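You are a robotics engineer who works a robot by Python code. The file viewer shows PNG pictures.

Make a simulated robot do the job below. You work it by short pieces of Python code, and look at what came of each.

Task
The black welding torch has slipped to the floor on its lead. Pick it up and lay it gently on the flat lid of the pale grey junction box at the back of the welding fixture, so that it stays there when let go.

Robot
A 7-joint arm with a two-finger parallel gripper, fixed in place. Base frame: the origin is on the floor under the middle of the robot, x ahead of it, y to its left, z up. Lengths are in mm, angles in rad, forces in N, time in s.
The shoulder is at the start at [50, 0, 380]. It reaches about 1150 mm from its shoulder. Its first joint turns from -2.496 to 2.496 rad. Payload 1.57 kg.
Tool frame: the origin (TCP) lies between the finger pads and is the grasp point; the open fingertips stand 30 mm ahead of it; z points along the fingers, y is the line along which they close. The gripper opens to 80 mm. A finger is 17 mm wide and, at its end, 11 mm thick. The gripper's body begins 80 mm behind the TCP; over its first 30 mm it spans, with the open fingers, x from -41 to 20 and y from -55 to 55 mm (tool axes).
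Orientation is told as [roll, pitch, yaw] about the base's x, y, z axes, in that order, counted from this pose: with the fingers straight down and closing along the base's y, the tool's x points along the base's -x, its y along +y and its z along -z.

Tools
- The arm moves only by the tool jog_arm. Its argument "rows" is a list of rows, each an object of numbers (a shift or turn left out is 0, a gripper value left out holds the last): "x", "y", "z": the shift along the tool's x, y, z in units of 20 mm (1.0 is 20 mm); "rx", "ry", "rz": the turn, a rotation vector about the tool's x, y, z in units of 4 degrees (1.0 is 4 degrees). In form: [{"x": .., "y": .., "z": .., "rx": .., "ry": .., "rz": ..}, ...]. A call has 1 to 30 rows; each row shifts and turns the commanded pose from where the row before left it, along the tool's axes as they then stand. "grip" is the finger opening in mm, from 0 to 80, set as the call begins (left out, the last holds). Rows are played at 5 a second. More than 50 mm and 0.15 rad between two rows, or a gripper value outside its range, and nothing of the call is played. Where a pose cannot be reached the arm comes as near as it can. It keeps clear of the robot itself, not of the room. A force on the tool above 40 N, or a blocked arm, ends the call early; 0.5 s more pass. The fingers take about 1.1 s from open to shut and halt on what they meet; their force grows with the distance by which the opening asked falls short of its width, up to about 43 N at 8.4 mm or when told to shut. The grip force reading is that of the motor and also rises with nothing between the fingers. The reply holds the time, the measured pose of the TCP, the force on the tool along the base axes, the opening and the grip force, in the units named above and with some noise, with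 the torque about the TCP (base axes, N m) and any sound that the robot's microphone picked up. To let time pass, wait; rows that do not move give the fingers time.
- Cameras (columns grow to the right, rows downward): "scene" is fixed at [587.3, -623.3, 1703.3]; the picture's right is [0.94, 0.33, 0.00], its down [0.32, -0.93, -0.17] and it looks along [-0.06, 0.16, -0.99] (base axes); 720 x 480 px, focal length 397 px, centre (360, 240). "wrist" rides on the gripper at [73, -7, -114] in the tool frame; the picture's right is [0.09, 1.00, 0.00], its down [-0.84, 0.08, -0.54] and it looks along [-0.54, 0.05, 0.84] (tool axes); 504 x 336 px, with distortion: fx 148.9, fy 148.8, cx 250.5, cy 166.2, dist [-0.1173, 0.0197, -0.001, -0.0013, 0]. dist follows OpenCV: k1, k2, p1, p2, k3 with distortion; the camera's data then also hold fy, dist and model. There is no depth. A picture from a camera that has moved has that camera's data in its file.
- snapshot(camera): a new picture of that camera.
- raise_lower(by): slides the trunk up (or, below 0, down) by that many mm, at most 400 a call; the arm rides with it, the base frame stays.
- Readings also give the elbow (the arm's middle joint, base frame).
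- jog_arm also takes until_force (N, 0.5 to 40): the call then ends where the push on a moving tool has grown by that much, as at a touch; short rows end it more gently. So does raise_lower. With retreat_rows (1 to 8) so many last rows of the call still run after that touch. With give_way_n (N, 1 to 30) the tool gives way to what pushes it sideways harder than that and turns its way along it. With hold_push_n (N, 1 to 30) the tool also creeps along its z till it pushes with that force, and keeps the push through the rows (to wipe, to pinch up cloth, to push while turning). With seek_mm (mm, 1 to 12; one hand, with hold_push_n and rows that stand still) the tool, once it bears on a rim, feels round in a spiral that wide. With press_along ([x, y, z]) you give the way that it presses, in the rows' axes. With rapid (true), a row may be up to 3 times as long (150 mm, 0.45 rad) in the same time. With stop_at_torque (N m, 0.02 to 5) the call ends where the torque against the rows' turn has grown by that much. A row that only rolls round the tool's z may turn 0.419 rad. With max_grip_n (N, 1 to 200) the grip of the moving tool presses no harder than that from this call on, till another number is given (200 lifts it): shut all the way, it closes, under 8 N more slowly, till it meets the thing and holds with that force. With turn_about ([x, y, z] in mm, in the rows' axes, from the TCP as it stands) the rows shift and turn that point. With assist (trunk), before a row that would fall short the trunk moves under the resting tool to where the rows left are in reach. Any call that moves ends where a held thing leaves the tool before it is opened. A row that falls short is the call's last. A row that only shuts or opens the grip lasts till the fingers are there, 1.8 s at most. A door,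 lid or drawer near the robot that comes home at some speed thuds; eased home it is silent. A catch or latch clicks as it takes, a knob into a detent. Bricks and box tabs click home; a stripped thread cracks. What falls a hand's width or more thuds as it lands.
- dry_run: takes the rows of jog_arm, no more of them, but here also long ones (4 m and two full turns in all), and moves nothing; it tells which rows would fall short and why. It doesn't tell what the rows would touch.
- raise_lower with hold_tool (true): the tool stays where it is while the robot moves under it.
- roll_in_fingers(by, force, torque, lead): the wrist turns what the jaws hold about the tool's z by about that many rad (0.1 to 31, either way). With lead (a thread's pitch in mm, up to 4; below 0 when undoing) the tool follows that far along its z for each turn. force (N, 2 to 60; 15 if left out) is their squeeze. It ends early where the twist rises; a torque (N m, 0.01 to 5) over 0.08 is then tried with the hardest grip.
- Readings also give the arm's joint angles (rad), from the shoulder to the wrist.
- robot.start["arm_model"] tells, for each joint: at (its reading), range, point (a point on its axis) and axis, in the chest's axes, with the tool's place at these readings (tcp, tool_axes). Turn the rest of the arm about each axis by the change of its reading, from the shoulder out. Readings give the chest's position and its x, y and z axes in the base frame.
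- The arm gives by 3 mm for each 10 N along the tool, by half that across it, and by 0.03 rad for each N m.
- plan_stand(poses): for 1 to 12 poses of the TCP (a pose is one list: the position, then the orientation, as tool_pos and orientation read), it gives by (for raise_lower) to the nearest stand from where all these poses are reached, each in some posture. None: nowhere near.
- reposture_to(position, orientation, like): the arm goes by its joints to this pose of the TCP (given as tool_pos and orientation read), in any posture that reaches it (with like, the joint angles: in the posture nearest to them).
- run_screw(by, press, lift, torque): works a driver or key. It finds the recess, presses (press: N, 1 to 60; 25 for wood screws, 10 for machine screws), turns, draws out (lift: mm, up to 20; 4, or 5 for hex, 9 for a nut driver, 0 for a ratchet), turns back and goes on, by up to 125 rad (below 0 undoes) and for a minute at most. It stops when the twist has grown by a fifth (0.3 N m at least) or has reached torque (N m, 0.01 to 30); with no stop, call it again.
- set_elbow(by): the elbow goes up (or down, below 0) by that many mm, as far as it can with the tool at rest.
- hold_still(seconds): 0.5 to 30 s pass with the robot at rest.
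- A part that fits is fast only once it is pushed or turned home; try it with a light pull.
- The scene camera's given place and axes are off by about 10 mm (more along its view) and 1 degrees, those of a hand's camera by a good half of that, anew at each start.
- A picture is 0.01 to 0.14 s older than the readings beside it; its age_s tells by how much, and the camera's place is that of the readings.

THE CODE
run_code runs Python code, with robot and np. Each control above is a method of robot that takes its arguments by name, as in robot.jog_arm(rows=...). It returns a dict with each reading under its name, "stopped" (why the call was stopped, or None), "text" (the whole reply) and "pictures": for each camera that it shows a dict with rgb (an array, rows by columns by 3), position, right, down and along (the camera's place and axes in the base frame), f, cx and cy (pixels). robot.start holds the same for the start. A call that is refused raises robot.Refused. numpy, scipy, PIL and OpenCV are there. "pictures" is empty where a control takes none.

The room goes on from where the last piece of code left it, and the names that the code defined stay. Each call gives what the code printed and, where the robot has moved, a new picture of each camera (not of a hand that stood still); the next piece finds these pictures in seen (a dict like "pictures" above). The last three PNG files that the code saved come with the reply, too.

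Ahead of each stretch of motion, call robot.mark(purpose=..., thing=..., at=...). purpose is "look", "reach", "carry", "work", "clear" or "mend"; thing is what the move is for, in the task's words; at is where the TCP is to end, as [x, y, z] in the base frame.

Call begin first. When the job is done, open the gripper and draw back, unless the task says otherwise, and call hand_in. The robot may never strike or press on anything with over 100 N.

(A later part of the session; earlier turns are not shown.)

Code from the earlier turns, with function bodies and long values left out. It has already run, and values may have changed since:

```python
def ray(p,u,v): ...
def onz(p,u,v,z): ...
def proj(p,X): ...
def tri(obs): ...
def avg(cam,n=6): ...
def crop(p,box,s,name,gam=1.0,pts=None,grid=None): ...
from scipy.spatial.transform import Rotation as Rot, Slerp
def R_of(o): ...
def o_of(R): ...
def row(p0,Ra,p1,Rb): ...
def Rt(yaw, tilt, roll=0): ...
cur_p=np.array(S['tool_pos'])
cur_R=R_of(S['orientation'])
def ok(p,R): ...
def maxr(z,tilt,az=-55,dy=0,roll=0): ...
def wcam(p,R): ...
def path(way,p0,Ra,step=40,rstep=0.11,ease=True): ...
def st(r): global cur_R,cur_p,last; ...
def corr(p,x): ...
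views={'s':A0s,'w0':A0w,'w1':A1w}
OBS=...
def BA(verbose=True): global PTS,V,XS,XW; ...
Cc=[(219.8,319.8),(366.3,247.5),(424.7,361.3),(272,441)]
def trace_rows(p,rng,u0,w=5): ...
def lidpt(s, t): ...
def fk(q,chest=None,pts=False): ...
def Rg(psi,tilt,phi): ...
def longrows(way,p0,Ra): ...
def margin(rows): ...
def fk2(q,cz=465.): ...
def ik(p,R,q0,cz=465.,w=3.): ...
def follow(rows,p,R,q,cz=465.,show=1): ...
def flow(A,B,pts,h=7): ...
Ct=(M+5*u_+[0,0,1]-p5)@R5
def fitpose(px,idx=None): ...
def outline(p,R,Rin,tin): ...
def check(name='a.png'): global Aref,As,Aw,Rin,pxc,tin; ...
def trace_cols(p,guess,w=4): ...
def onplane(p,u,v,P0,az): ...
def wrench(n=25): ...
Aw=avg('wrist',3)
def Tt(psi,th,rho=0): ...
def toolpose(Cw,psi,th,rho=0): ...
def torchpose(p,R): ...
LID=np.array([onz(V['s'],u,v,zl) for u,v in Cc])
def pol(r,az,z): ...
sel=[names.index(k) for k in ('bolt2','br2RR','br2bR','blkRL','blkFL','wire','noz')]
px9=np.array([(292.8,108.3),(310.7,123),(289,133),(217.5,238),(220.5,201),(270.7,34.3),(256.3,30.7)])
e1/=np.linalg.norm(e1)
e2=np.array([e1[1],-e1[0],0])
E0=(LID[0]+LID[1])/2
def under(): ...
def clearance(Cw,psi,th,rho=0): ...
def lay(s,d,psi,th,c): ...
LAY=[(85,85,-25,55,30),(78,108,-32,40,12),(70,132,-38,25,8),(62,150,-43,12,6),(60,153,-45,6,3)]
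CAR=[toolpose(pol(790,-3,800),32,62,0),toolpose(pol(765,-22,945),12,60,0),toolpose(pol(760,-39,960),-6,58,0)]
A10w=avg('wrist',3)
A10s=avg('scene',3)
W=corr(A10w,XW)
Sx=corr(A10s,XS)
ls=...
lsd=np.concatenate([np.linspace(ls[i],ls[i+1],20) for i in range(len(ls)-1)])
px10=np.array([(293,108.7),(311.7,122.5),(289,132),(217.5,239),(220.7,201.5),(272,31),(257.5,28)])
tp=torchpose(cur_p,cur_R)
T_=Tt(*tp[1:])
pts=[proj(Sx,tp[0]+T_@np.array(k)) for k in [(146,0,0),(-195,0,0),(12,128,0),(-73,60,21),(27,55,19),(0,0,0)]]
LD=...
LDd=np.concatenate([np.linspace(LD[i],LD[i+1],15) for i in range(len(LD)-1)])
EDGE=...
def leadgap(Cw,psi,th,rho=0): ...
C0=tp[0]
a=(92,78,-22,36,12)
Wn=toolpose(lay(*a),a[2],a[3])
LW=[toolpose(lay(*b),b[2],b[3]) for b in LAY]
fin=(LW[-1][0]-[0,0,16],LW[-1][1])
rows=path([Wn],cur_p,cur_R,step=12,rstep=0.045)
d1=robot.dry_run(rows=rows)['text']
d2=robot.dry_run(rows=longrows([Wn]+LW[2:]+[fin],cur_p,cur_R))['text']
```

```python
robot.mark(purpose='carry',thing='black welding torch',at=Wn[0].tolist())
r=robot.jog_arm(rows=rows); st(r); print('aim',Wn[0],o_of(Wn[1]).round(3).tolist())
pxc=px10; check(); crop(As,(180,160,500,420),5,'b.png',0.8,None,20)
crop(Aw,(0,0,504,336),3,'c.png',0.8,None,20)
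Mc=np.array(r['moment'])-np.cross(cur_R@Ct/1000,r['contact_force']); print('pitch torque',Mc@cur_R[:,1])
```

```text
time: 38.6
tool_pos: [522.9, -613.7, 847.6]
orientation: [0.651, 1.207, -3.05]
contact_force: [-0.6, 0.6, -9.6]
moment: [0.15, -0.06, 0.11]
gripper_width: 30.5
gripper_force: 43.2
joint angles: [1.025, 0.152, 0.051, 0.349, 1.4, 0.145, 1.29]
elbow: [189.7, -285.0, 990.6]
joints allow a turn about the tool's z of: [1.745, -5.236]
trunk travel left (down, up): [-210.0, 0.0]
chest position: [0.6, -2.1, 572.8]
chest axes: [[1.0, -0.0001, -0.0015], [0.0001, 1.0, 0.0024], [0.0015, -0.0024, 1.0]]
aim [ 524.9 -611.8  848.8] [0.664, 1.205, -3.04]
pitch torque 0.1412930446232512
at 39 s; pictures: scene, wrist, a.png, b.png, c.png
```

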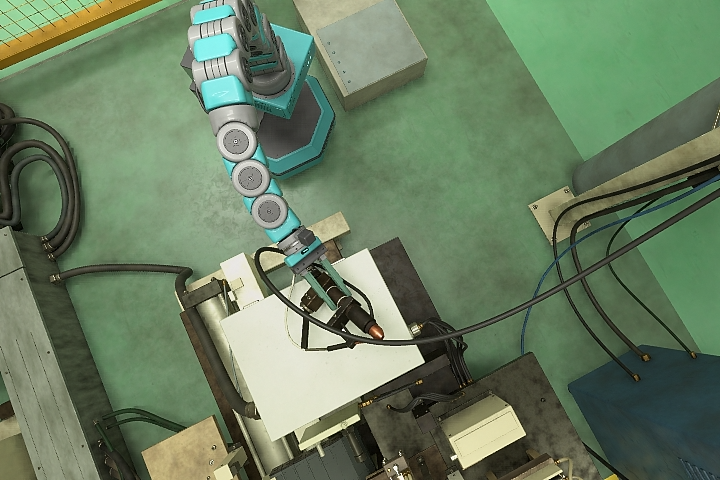

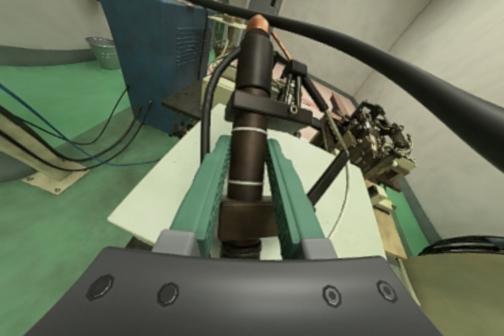

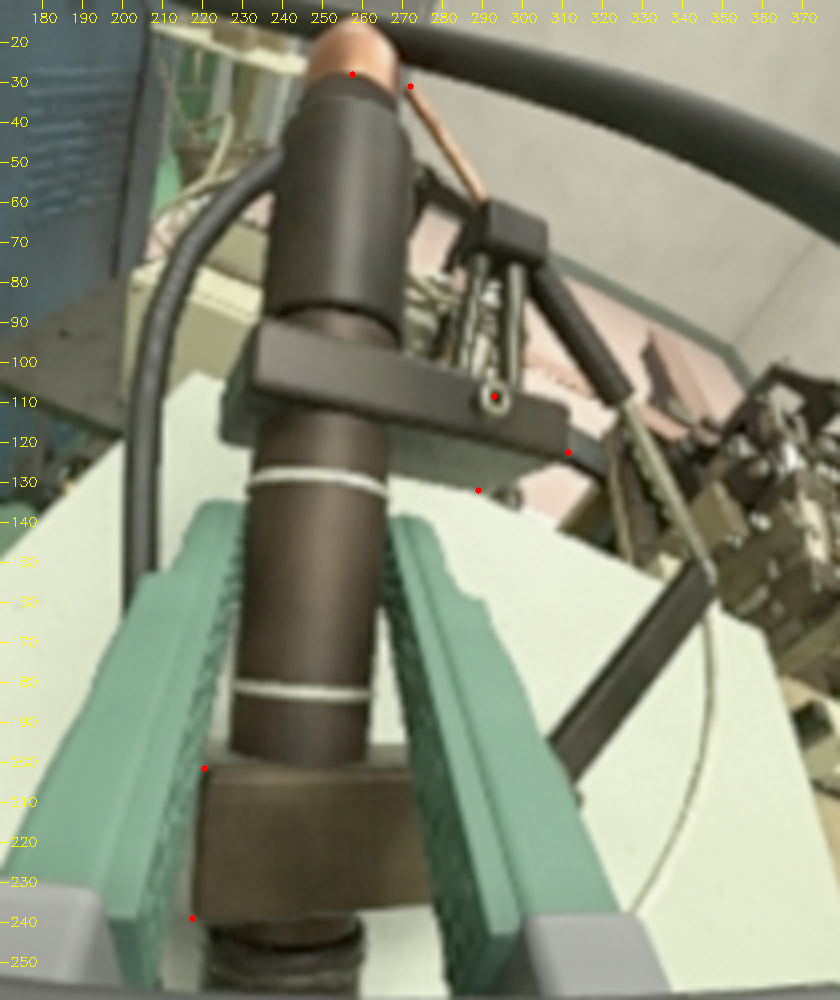

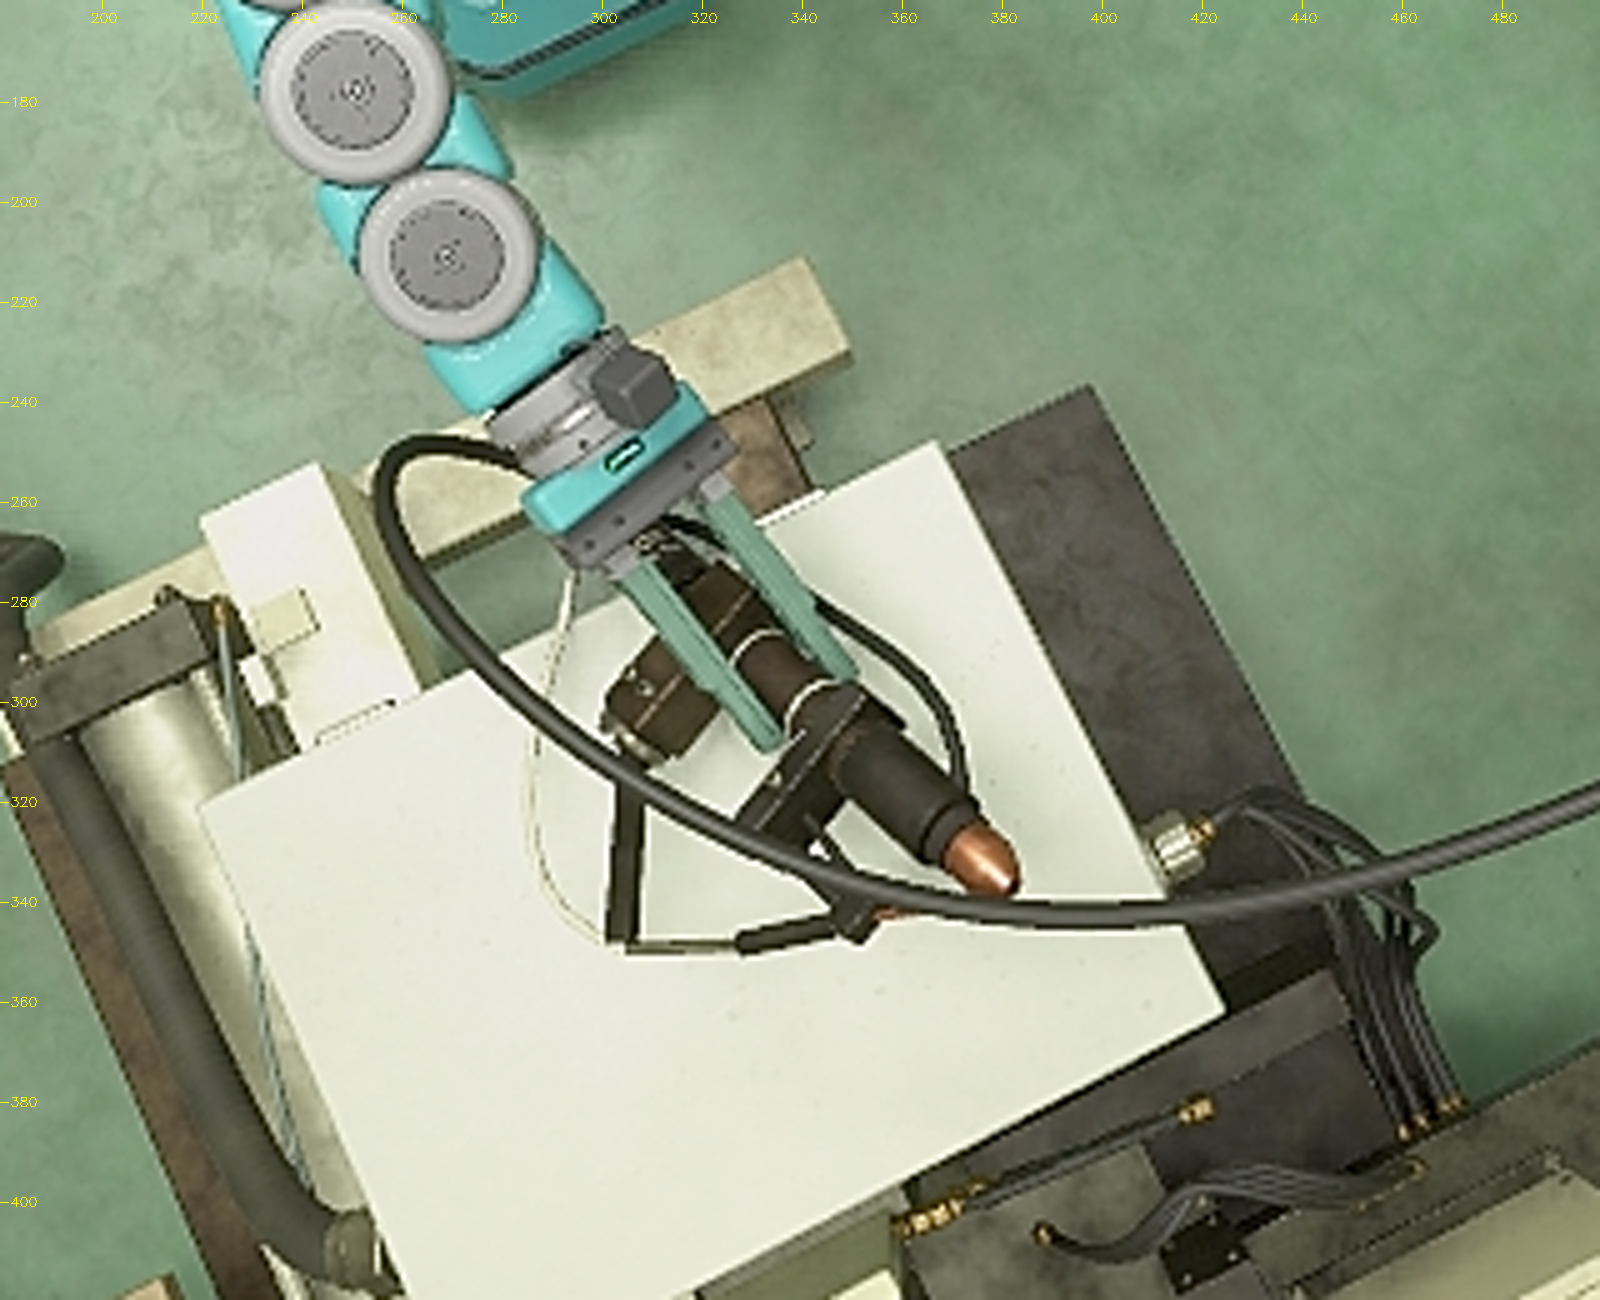

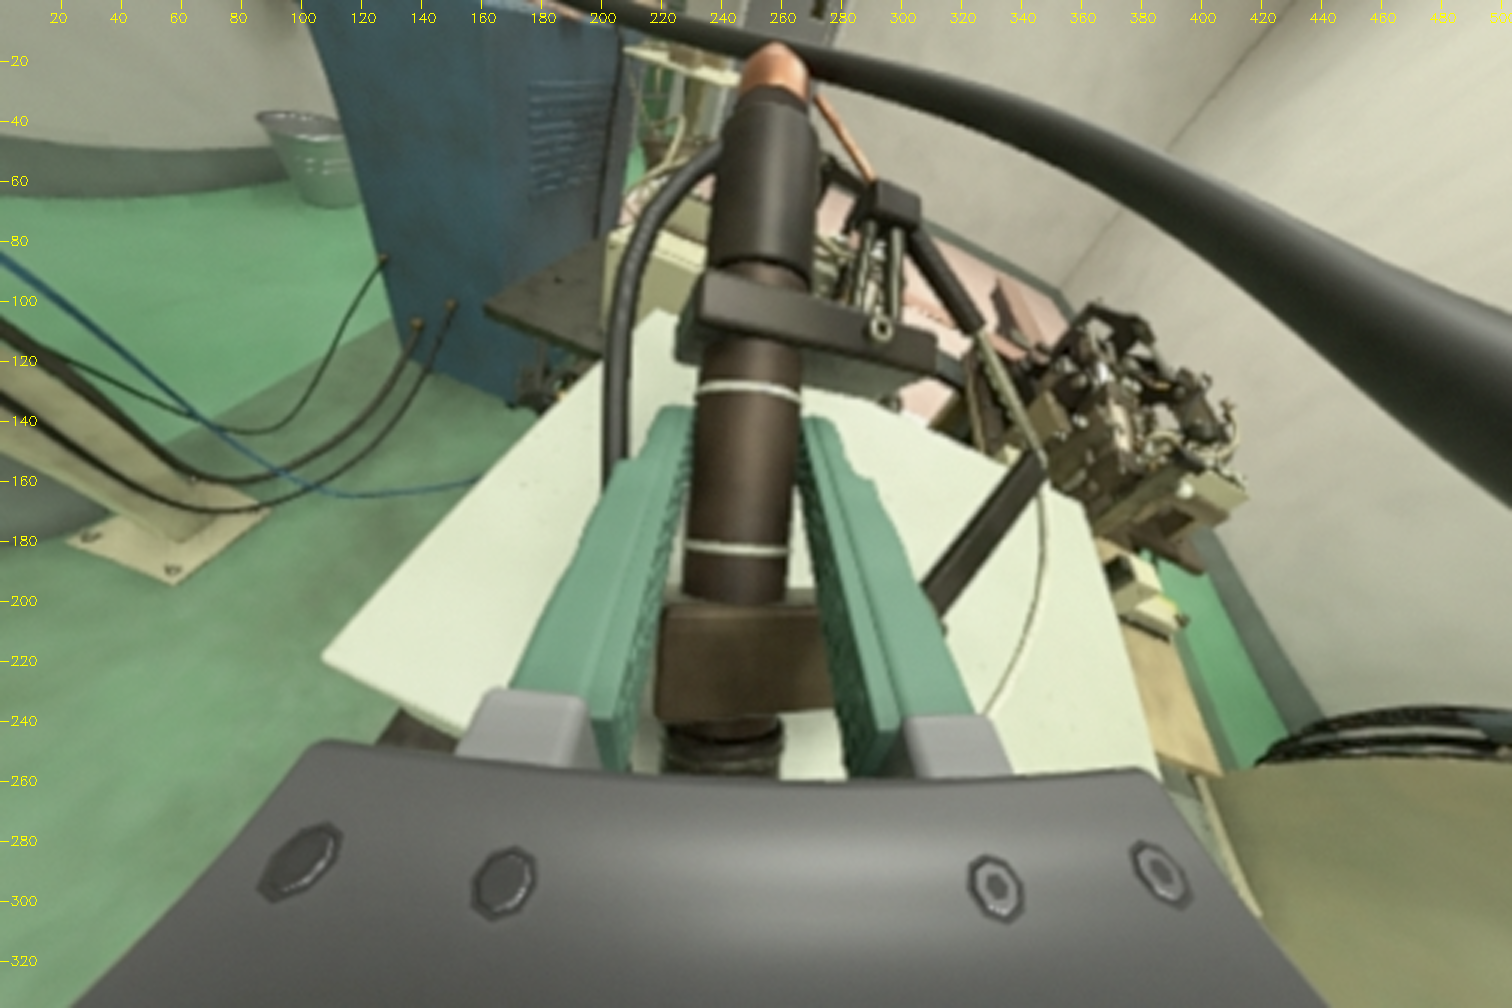

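```python
A11w=avg('wrist',3);A11s=avg('scene',3); p11,R11=cur_p.copy(),cur_R.copy()
W=corr(A11w,XW); Sx=corr(A11s,XS)
ls=np.array([(284,253),(272,249),(262,248.5),(256.5,255),(258,267),(266,281),(280,297),(300,312.5),(325,326),(350,336.5),(375,341.5),(400,342.5),(430,340),(460,333),(499,318.5),(550,294),(600,265)],float)
lsd=np.concatenate([np.linspace(ls[i],ls[i+1],30) for i in range(len(ls)-1)])
LD2=[]
for u,v in [(500,134),(470,115),(440,94),(400,68),(360,47),(320,31),(280,21),(240,13),(200,2)]:
    X,e=min((tri([(W,u,v),(Sx,*q)]) for q in lsd),key=lambda a:a[1][0]+(1e3 if (a[0]-W['position'])@W['along']<10 else 0))
    LD2.append(X); print((u,v),X,e,'s,d',round((X-E0)@e1),round((X-E0)@e2),'tool',(X-cur_p)@cur_R)
LD2=np.array(LD2)
print('cam',W['position'],round((W['position']-E0)@e1),round((W['position']-E0)@e2))
tp=torchpose(cur_p,cur_R);print(tp,clearance(*tp))
crop(A11w,(90,90,230,240),7,'a.png',1.0,[proj(W,q) for q in LID],10)
crop(A11w,(320,140,400,270),7,'b.png',1.0,[proj(W,q) for q in LID],10)
for b in [LAY[2],LAY[3],LAY[4]]:
    p,R=toolpose(lay(*b),b[2],b[3]); X=p+R@np.array([80,-7,-120.]); print(b,'camera body',X,round((X-E0)@e1),round((X-E0)@e2))
```

```text
(500, 134) [ 449.5 -665.2  932.7] [0.4, 0.4] s,d -5 47 tool [ 51.8  97.9 -54.9]
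(470, 115) [ 460.6 -668.8  934.8] [0.1, 0.1] s,d 0 57 tool [ 57.6  95.9 -44.8]
(440, 94) [ 475.4 -673.4  937.2] [0.0, 0.0] s,d 7 71 tool [ 65.   93.  -31.2]
(400, 68) [ 500.8 -678.4  939.4] [0.4, 0.4] s,d 22 92 tool [75.8 85.2 -8.9]
(360, 47) [ 535.2 -684.2  939.7] [0.2, 0.2] s,d 42 121 tool [88.1 73.3 21.4]
(320, 31) [ 577.8 -687.   937.9] [0.2, 0.2] s,d 70 153 tool [101.4  54.4  57.4]
(280, 21) [ 629.7 -682.6  932. ] [0.3, 0.3] s,d 110 186 tool [114.5  23.9  98. ]
(240, 13) [ 690.  -665.8  923.9] [0.2, 0.2] s,d 164 217 tool [128.8 -21.7 139.3]
(200, 2) [ 756.1 -634.5  918.6] [0.2, 0.2] s,d 233 242 tool [148.3 -81.7 176.6]
cam [ 464.6 -552.4  931.3] 85 -22
(array([ 538.4, -620.5,  843.3]), np.float64(-22.075845388775484), np.float64(35.95951849370713), np.float64(0.33818431491503215)) 12.036378558437036
(70, 132, -38, 25, 8) camera body [ 527.5 -587.7  961.2] 105 47
(62, 150, -43, 12, 6) camera body [ 564.8 -624.5  944.7] 105 99
(60, 153, -45, 6, 3) camera body [ 578.7 -638.7  931.7] 105 119
at 39 s; pictures: a.png, b.png
```

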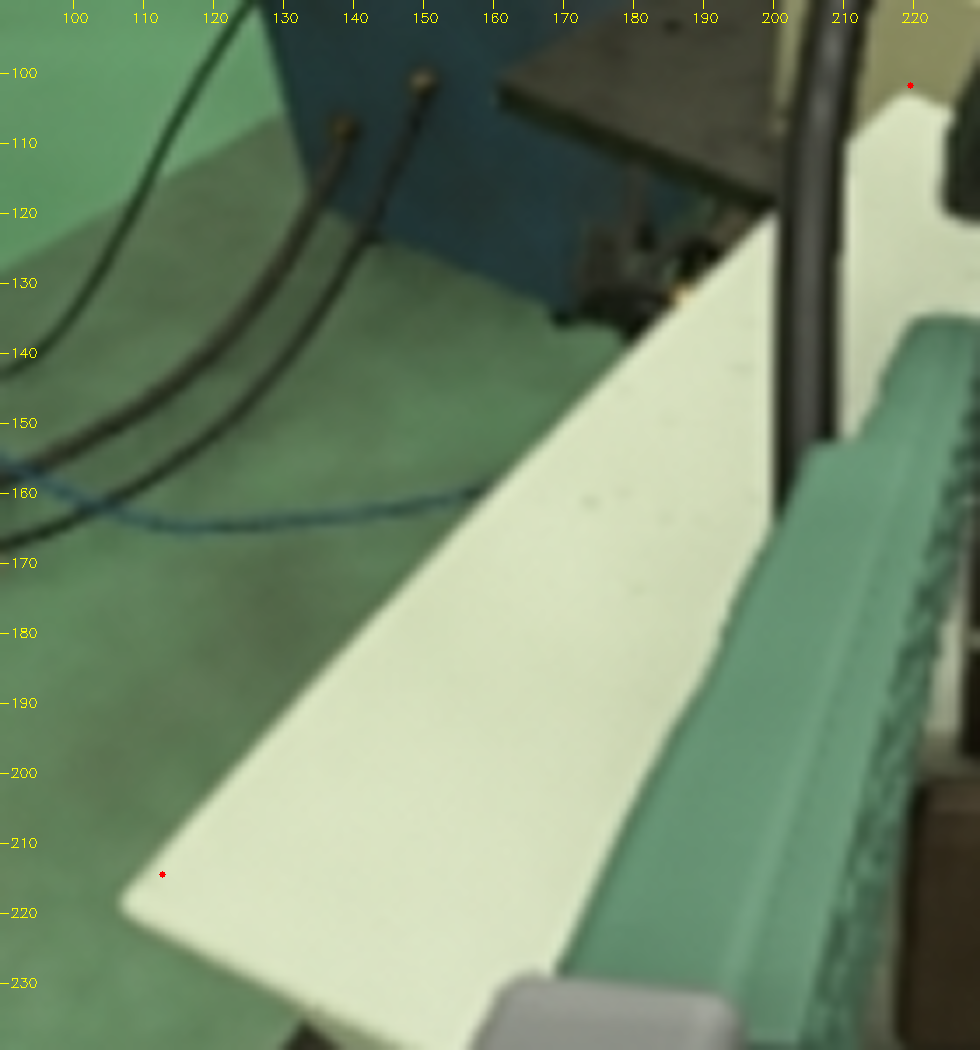

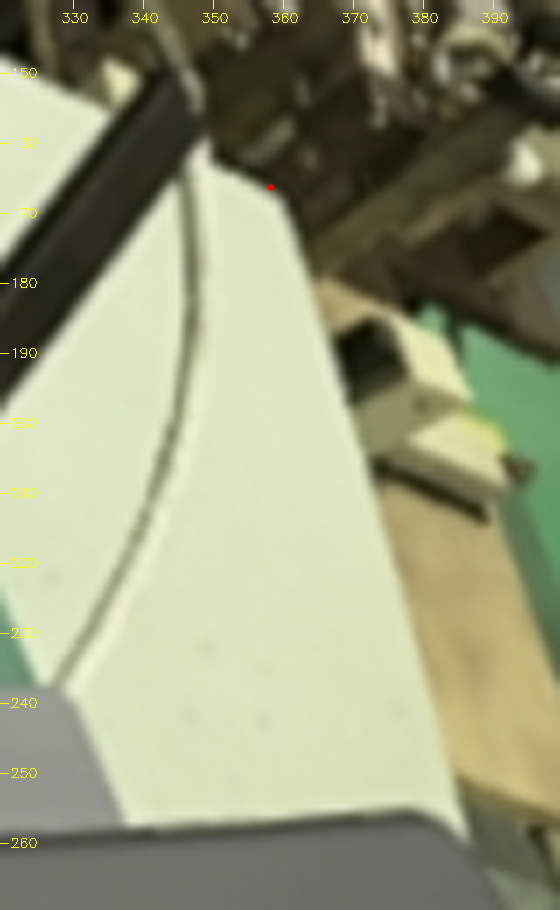

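```python
views['w4']=A11w; views['w5']=A10w
OBS['lidB']['w4']=(106.3,218.7);OBS['lidC']['w4']=(219.3,102.3)
OBS['lidD']={'s':(272,441),'w4':(359.5,167.7),'w5':(336.5,203)}
crop(A11s,(290,250,400,360),9,'a.png',0.8,[proj(Sx,p11+R11@np.array([8.5,y,30])) for y in(-20.7,20.7)]+[proj(Sx,p11+R11@np.array([20,y,-80])) for y in(-45,45)],5)
crop(A11w,(0,140,130,210),9,'b.png',0.8,[proj(W,PTS[k]) for k in('plateA','plateB','plateC','boltA','boltB')],5)
BA(False)
for k in('lidB','lidC','lidD'): print(k,PTS[k],{v:(proj(V[v],PTS[k])-uv).round(1).tolist() for v,uv in OBS[k].items()})
print(V['w4']['position'],W['position'])
```

```text
cost 22.946205013602594 scene [-0.  -8.2  0. ] [-0.93, -0.03, 0.81] wrist [ 1.   3.9 18.8] [-0.43, 0.4, 0.46]
lidB [ 555.6 -486.2  746.4] {'s': [0.3, -0.6], 'w1': [-0.4, 0.1], 'w4': [0.2, -0.0]}
lidC [ 768.4 -699.7  747.8] {'s': [-0.1, 0.2], 'w1': [-0.3, 0.1], 'w4': [-0.3, 0.0]}
lidD [ 491.5 -974.6  749.2] {'s': [-0.1, -0.0], 'w4': [-0.1, -0.2], 'w5': [0.1, 0.1]}
[ 465.1 -554.   930.1] [ 464.6 -552.4  931.3]
at 39 s; pictures: a.png, b.png
```

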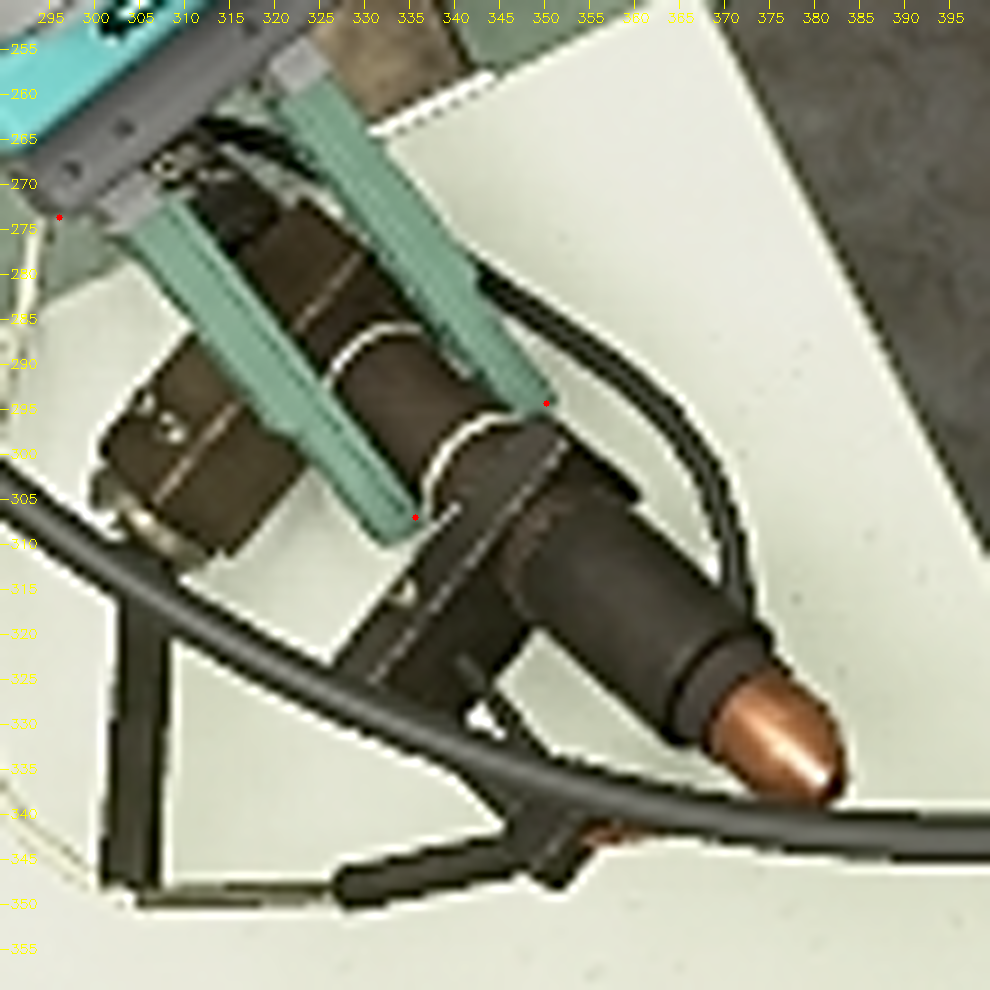

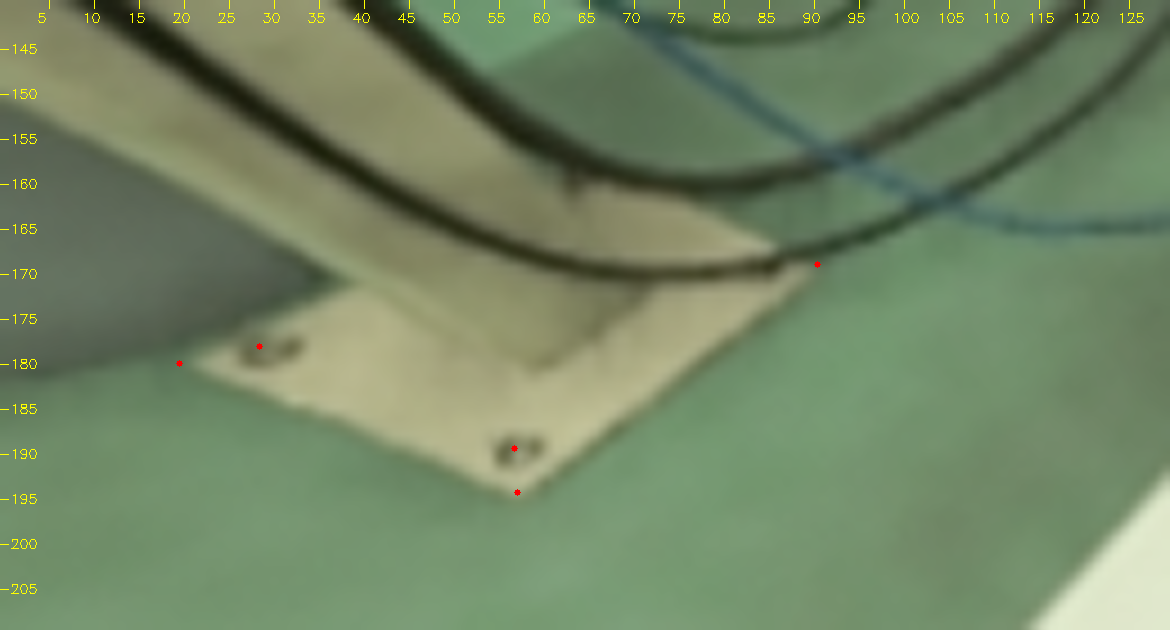

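```python
zl=747.5
LID=np.array([onz(V['s'],u,v,zl) for u,v in Cc]); LID[1,:2]=PTS['lidB'][:2]-(V['w4']['position']-W['position'])[:2]*0.7; print(LID)
e1=(LID[1]-LID[0]);e1/=np.linalg.norm(e1); e2=np.array([e1[1],-e1[0],0]); E0=(LID[0]+LID[1])/2
print(np.degrees(np.arctan2(e2[1],e2[0])),'clear now',clearance(*tp))
for th in (0,4,7):
  for s in (50,75):
    o=[]
    for psi in (-30,-37,-44):
        best=None
        for d in range(175,90,-5):
            way=[toolpose(lay(s+15,105,-28,24,10),-28,24),toolpose(lay(s+3,d-10,psi+2,th+6,7),psi+2,th+6),toolpose(lay(s,d,psi,th,4),psi,th)]
            way.append((way[-1][0]-[0,0,4+th*2],way[-1][1]))
            if 'every' in robot.dry_run(rows=longrows(way,cur_p,cur_R))['text']: best=d;break
        o.append(best)
    print('pitch',th,'s',s,o)
```

```text
[[ 280.3 -761.6  747.5]
 [ 555.3 -485.1  747.5]
 [ 768.4 -699.1  747.5]
 [ 491.4 -975.2  747.5]]
-44.839126659509155 clear now 7.835942116434239
pitch 0 s 50 [145, 145, 145]
pitch 0 s 75 [145, 150, 145]
pitch 4 s 50 [160, 160, 160]
pitch 4 s 75 [165, 165, 165]
pitch 7 s 50 [170, 175, 175]
pitch 7 s 75 [175, 175, 175]
at 39 s; pictures: scene, wrist
```

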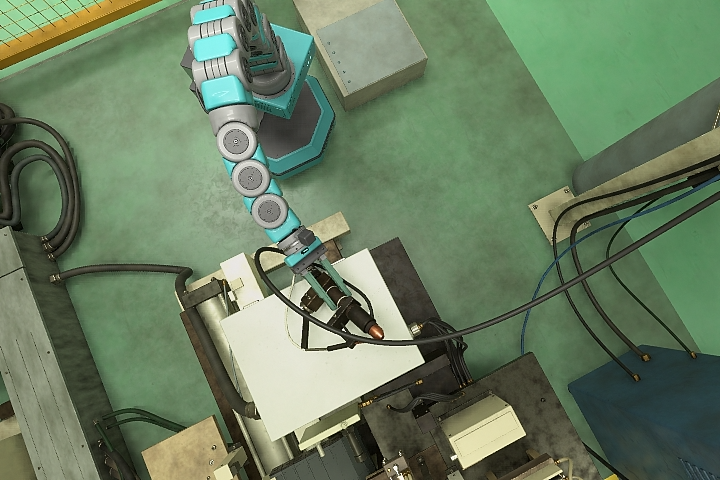

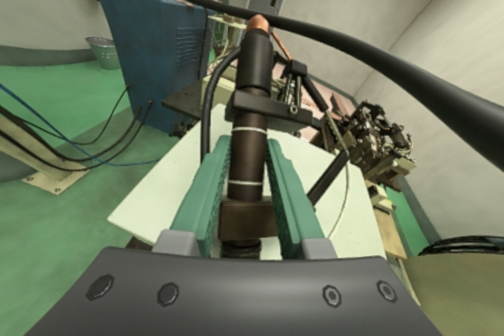

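```python
seq=[(78,112,-26,23,11),(66,142,-30,11,8),(62,156,-32,3.5,6)]
way=[toolpose(lay(*b),b[2],b[3]) for b in seq]
rows=path(way,cur_p,cur_R,step=11,rstep=0.04)
d1=robot.dry_run(rows=rows)['text']; d2=robot.dry_run(rows=longrows(way+[(way[-1][0]-[0,0,14],way[-1][1])],cur_p,cur_R))['text']; print(len(rows),d1,d2)
p,R=cur_p,cur_R; cl=[]
for rw in rows:
    p=p+R@np.array([rw[k] for k in 'xyz'])*20; R=R@Rot.from_rotvec(np.radians(4)*np.array([rw['r'+k] for k in 'xyz'])).as_matrix(); cl.append(round(clearance(*torchpose(p,R)),1))
print(cl)
if 'every' in d1 and 'every' in d2 and min(cl)>5:
    robot.mark(purpose='carry',thing='black welding torch',at=(way[-1][0]-[0,0,10]).tolist())
    r=robot.jog_arm(rows=rows); st(r); print('aim',way[-1][0],o_of(way[-1][1]).round(3).tolist())
    check(); crop(As,(200,180,480,420),5,'b.png',0.8,None,20)
    crop(Aw,(0,0,504,336),3,'c.png',0.8,None,20)
    Mc=np.array(r['moment'])-np.cross(cur_R@Ct/1000,r['contact_force']); print('pitch torque',Mc@cur_R[:,1])
    tp=torchpose(cur_p,cur_R);print(tp,clearance(*tp))
```

```text
17 every row is in reach every row is in reach
[np.float64(8.6), np.float64(9.0), np.float64(9.6), np.float64(10.0), np.float64(11.2), np.float64(10.6), np.float64(11.0), np.float64(11.0), np.float64(10.1), np.float64(9.7), np.float64(9.0), np.float64(8.3), np.float64(7.9), np.float64(7.4), np.float64(6.8), np.float64(6.3), np.float64(6.0)]
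time: 43.4
tool_pos: [560.7, -681.4, 796.2]
orientation: [0.344, 0.652, 2.803]
contact_force: [-1.0, -1.2, -5.9]
moment: [0.16, 0.4, 0.29]
gripper_width: 30.5
gripper_force: 43.2
joint angles: [1.037, 0.396, -0.054, -0.08, 0.073, 0.515, 2.704]
elbow: [317.4, -378.4, 883.9]
joints allow a turn about the tool's z of: [0.349, -5.585]
trunk travel left (down, up): [-210.0, 0.0]
chest position: [1.0, -2.4, 572.9]
chest axes: [[1.0, 0.0003, -0.0022], [-0.0003, 1.0, 0.0029], [0.0022, -0.0029, 1.0]]
aim [ 562.3 -682.6  792.8] [0.339, 0.666, 2.797]
pitch torque -0.2715161121764049
(array([ 570.4, -688.2,  783.3]), np.float64(-31.78420932864147), np.float64(2.7569630919468158), np.float64(-0.38022862870210455)) 11.035431140666105
at 44 s; pictures: scene, wrist, a.png, b.png, c.png
```

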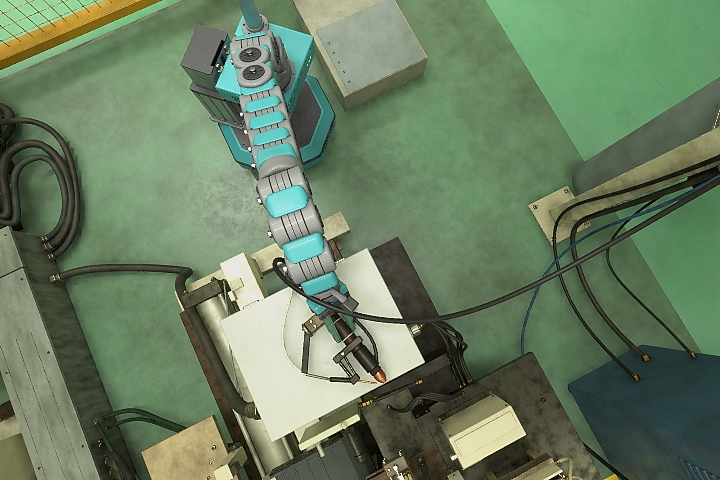

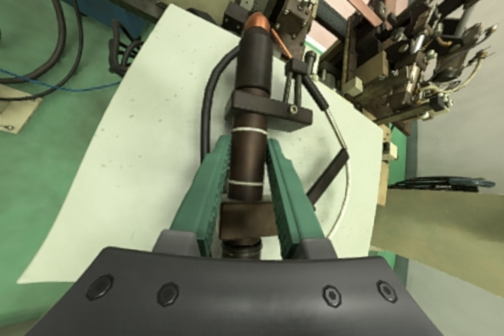

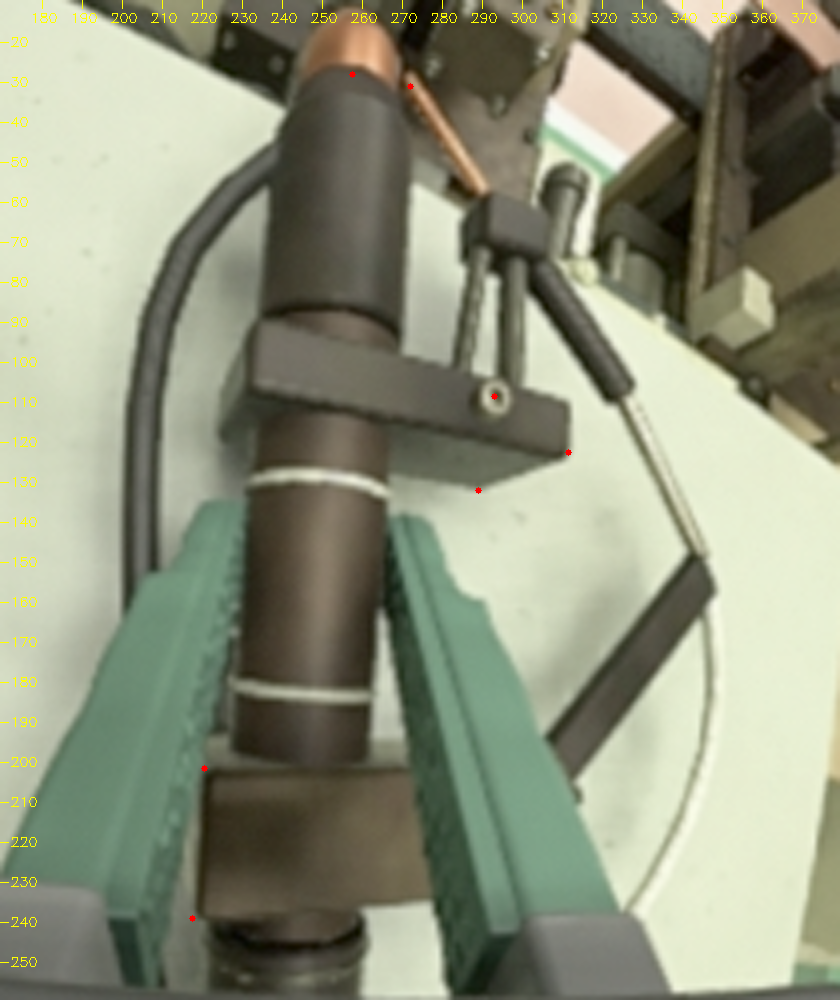

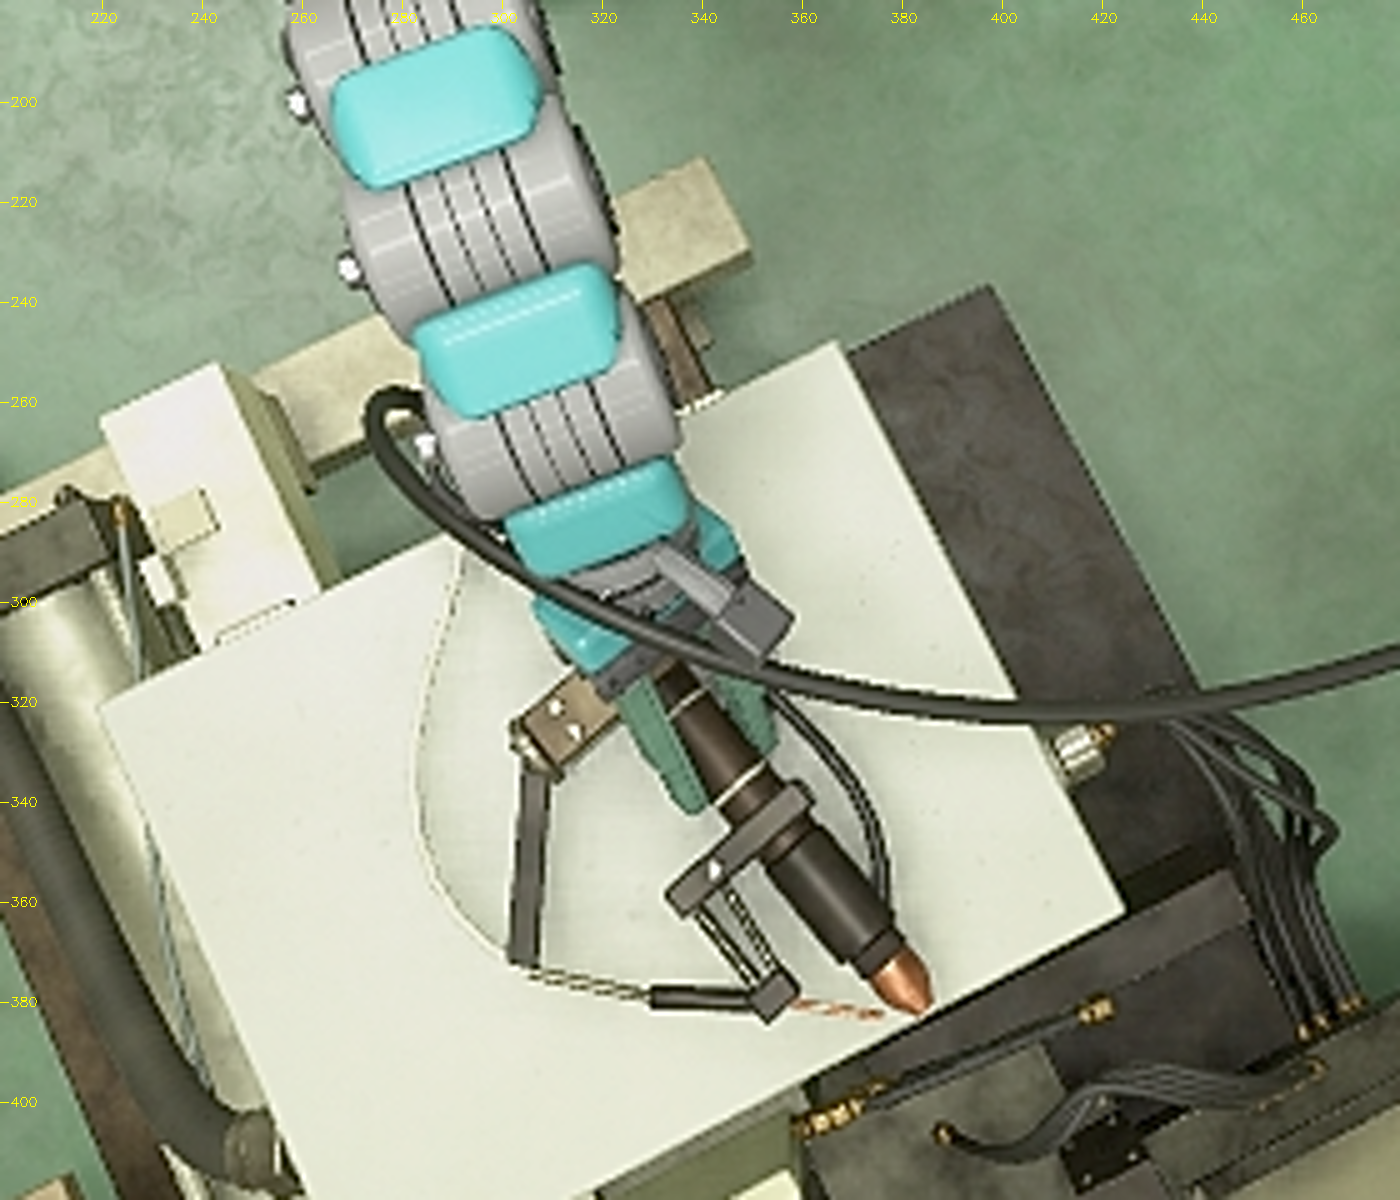

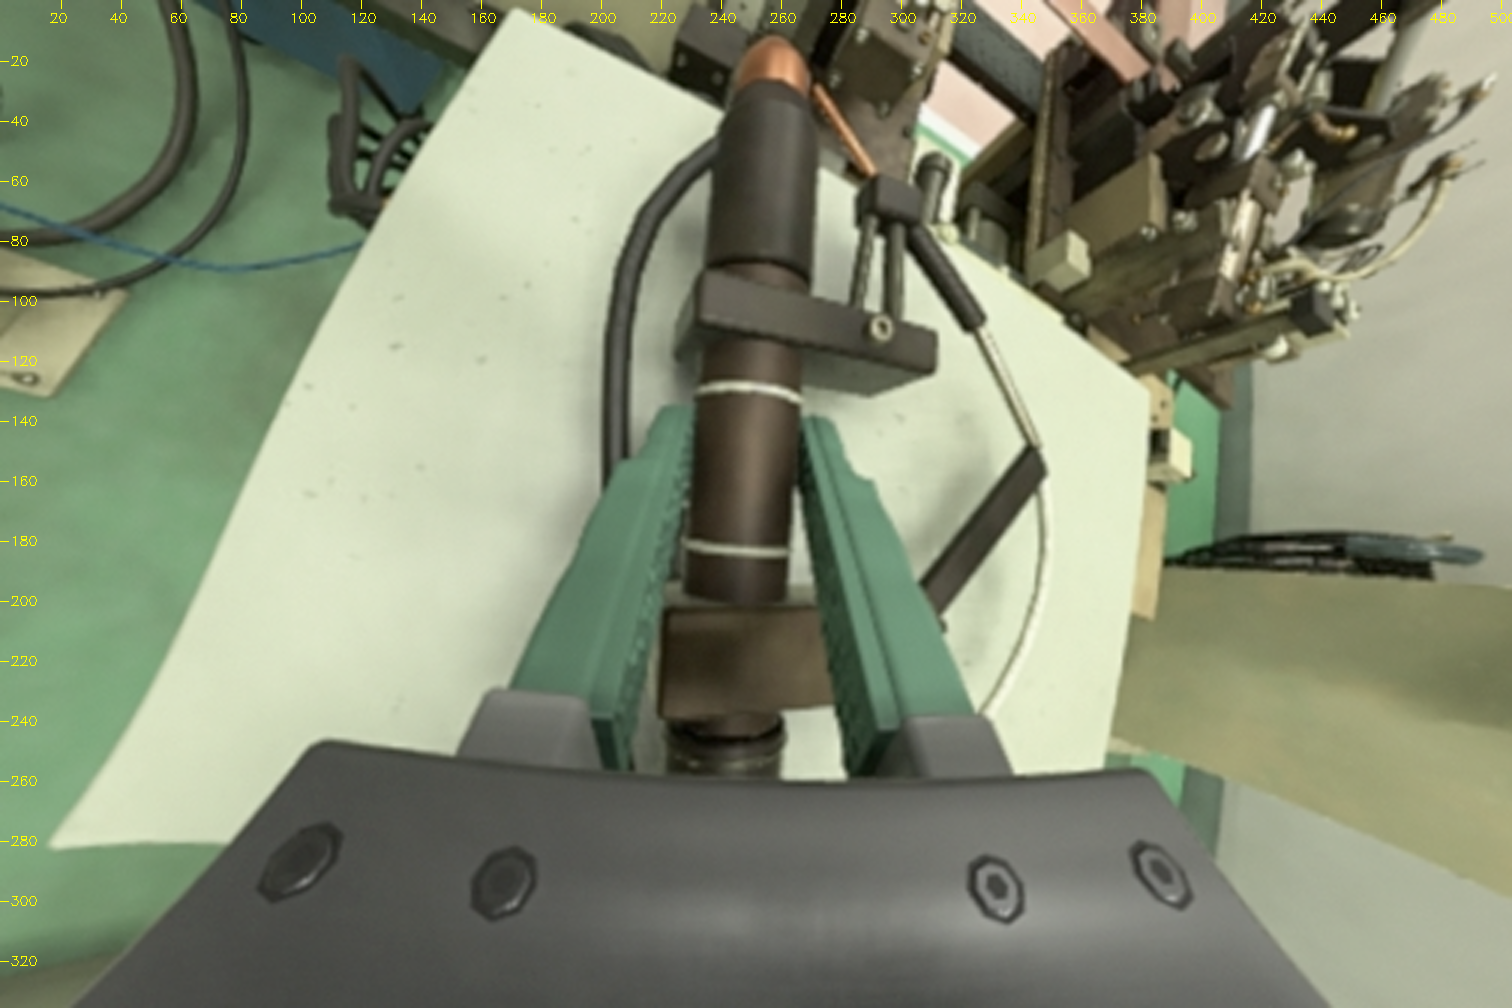

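```python
r=robot.hold_still(seconds=1.5); st(r)
A12w=avg('wrist',3);A12s=avg('scene',4); p12,R12=cur_p.copy(),cur_R.copy()
W=corr(A12w,XW); Sx=corr(A12s,XS)
px12=flow(A11w,A12w,px10); print(px12)
crop(A12s,(260,235,400,345),10,'a.png',0.7,None,10)
crop(A12w,(0,0,504,336),3,'c.png',0.8,[proj(W,q) for q in LID],20)
def width(p,u,v,h=9):
    g=p['rgb'].astype(float).mean(2)[int(v)-h:int(v)+h+1,u-1:u+2].mean(1); return g.round().tolist()
for nm,p,pts in (('10',A10s,[(375,357),(395,354)]),('11',A11s,[(395,342),(405,342)]),('12',A12s,[(385,319),(395,321)])):
    for u,v in pts: print(nm,u,v,width(p,u,v,6))
```

```text
time: 45.7
tool_pos: [561.0, -681.7, 796.5]
orientation: [0.344, 0.656, 2.798]
contact_force: [-1.2, -0.4, -4.8]
mean force: [-0.54, -0.52, -5.65]
moment: [0.23, 0.4, 0.18]
gripper_width: 30.5
gripper_force: 43.1
joint angles: [1.04, 0.396, -0.056, -0.08, 0.072, 0.513, 2.709]
elbow: [315.0, -381.7, 883.6]
trunk travel left (down, up): [-210.0, 0.0]
chest position: [1.0, -2.4, 572.8]
chest axes: [[1.0, 0.0, -0.0021], [0.0, 1.0, 0.0029], [0.0021, -0.0029, 1.0]]
[[293.2 108.6]
 [313.9 121.4]
 [316.9 121.9]
 [211.9 274.2]
 [220.  190.7]
 [300.1   8.2]
 [301.5  43.5]]
10 375 357 [212.0, 244.0, 49.0, 35.0, 63.0, 106.0, 74.0, 35.0, 106.0, 239.0, 217.0, 215.0, 216.0]
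10 395 354 [202.0, 203.0, 224.0, 131.0, 19.0, 57.0, 95.0, 77.0, 62.0, 15.0, 239.0, 211.0, 206.0]
11 395 342 [201.0, 200.0, 199.0, 229.0, 89.0, 27.0, 68.0, 82.0, 69.0, 17.0, 246.0, 208.0, 206.0]
11 405 342 [204.0, 204.0, 204.0, 245.0, 16.0, 45.0, 77.0, 77.0, 55.0, 44.0, 242.0, 206.0, 204.0]
12 385 319 [203.0, 203.0, 214.0, 189.0, 16.0, 49.0, 65.0, 64.0, 17.0, 234.0, 202.0, 200.0, 200.0]
12 395 321 [206.0, 233.0, 96.0, 23.0, 53.0, 64.0, 36.0, 93.0, 234.0, 205.0, 204.0, 205.0, 207.0]
at 46 s; pictures: scene, wrist, a.png, c.png
```

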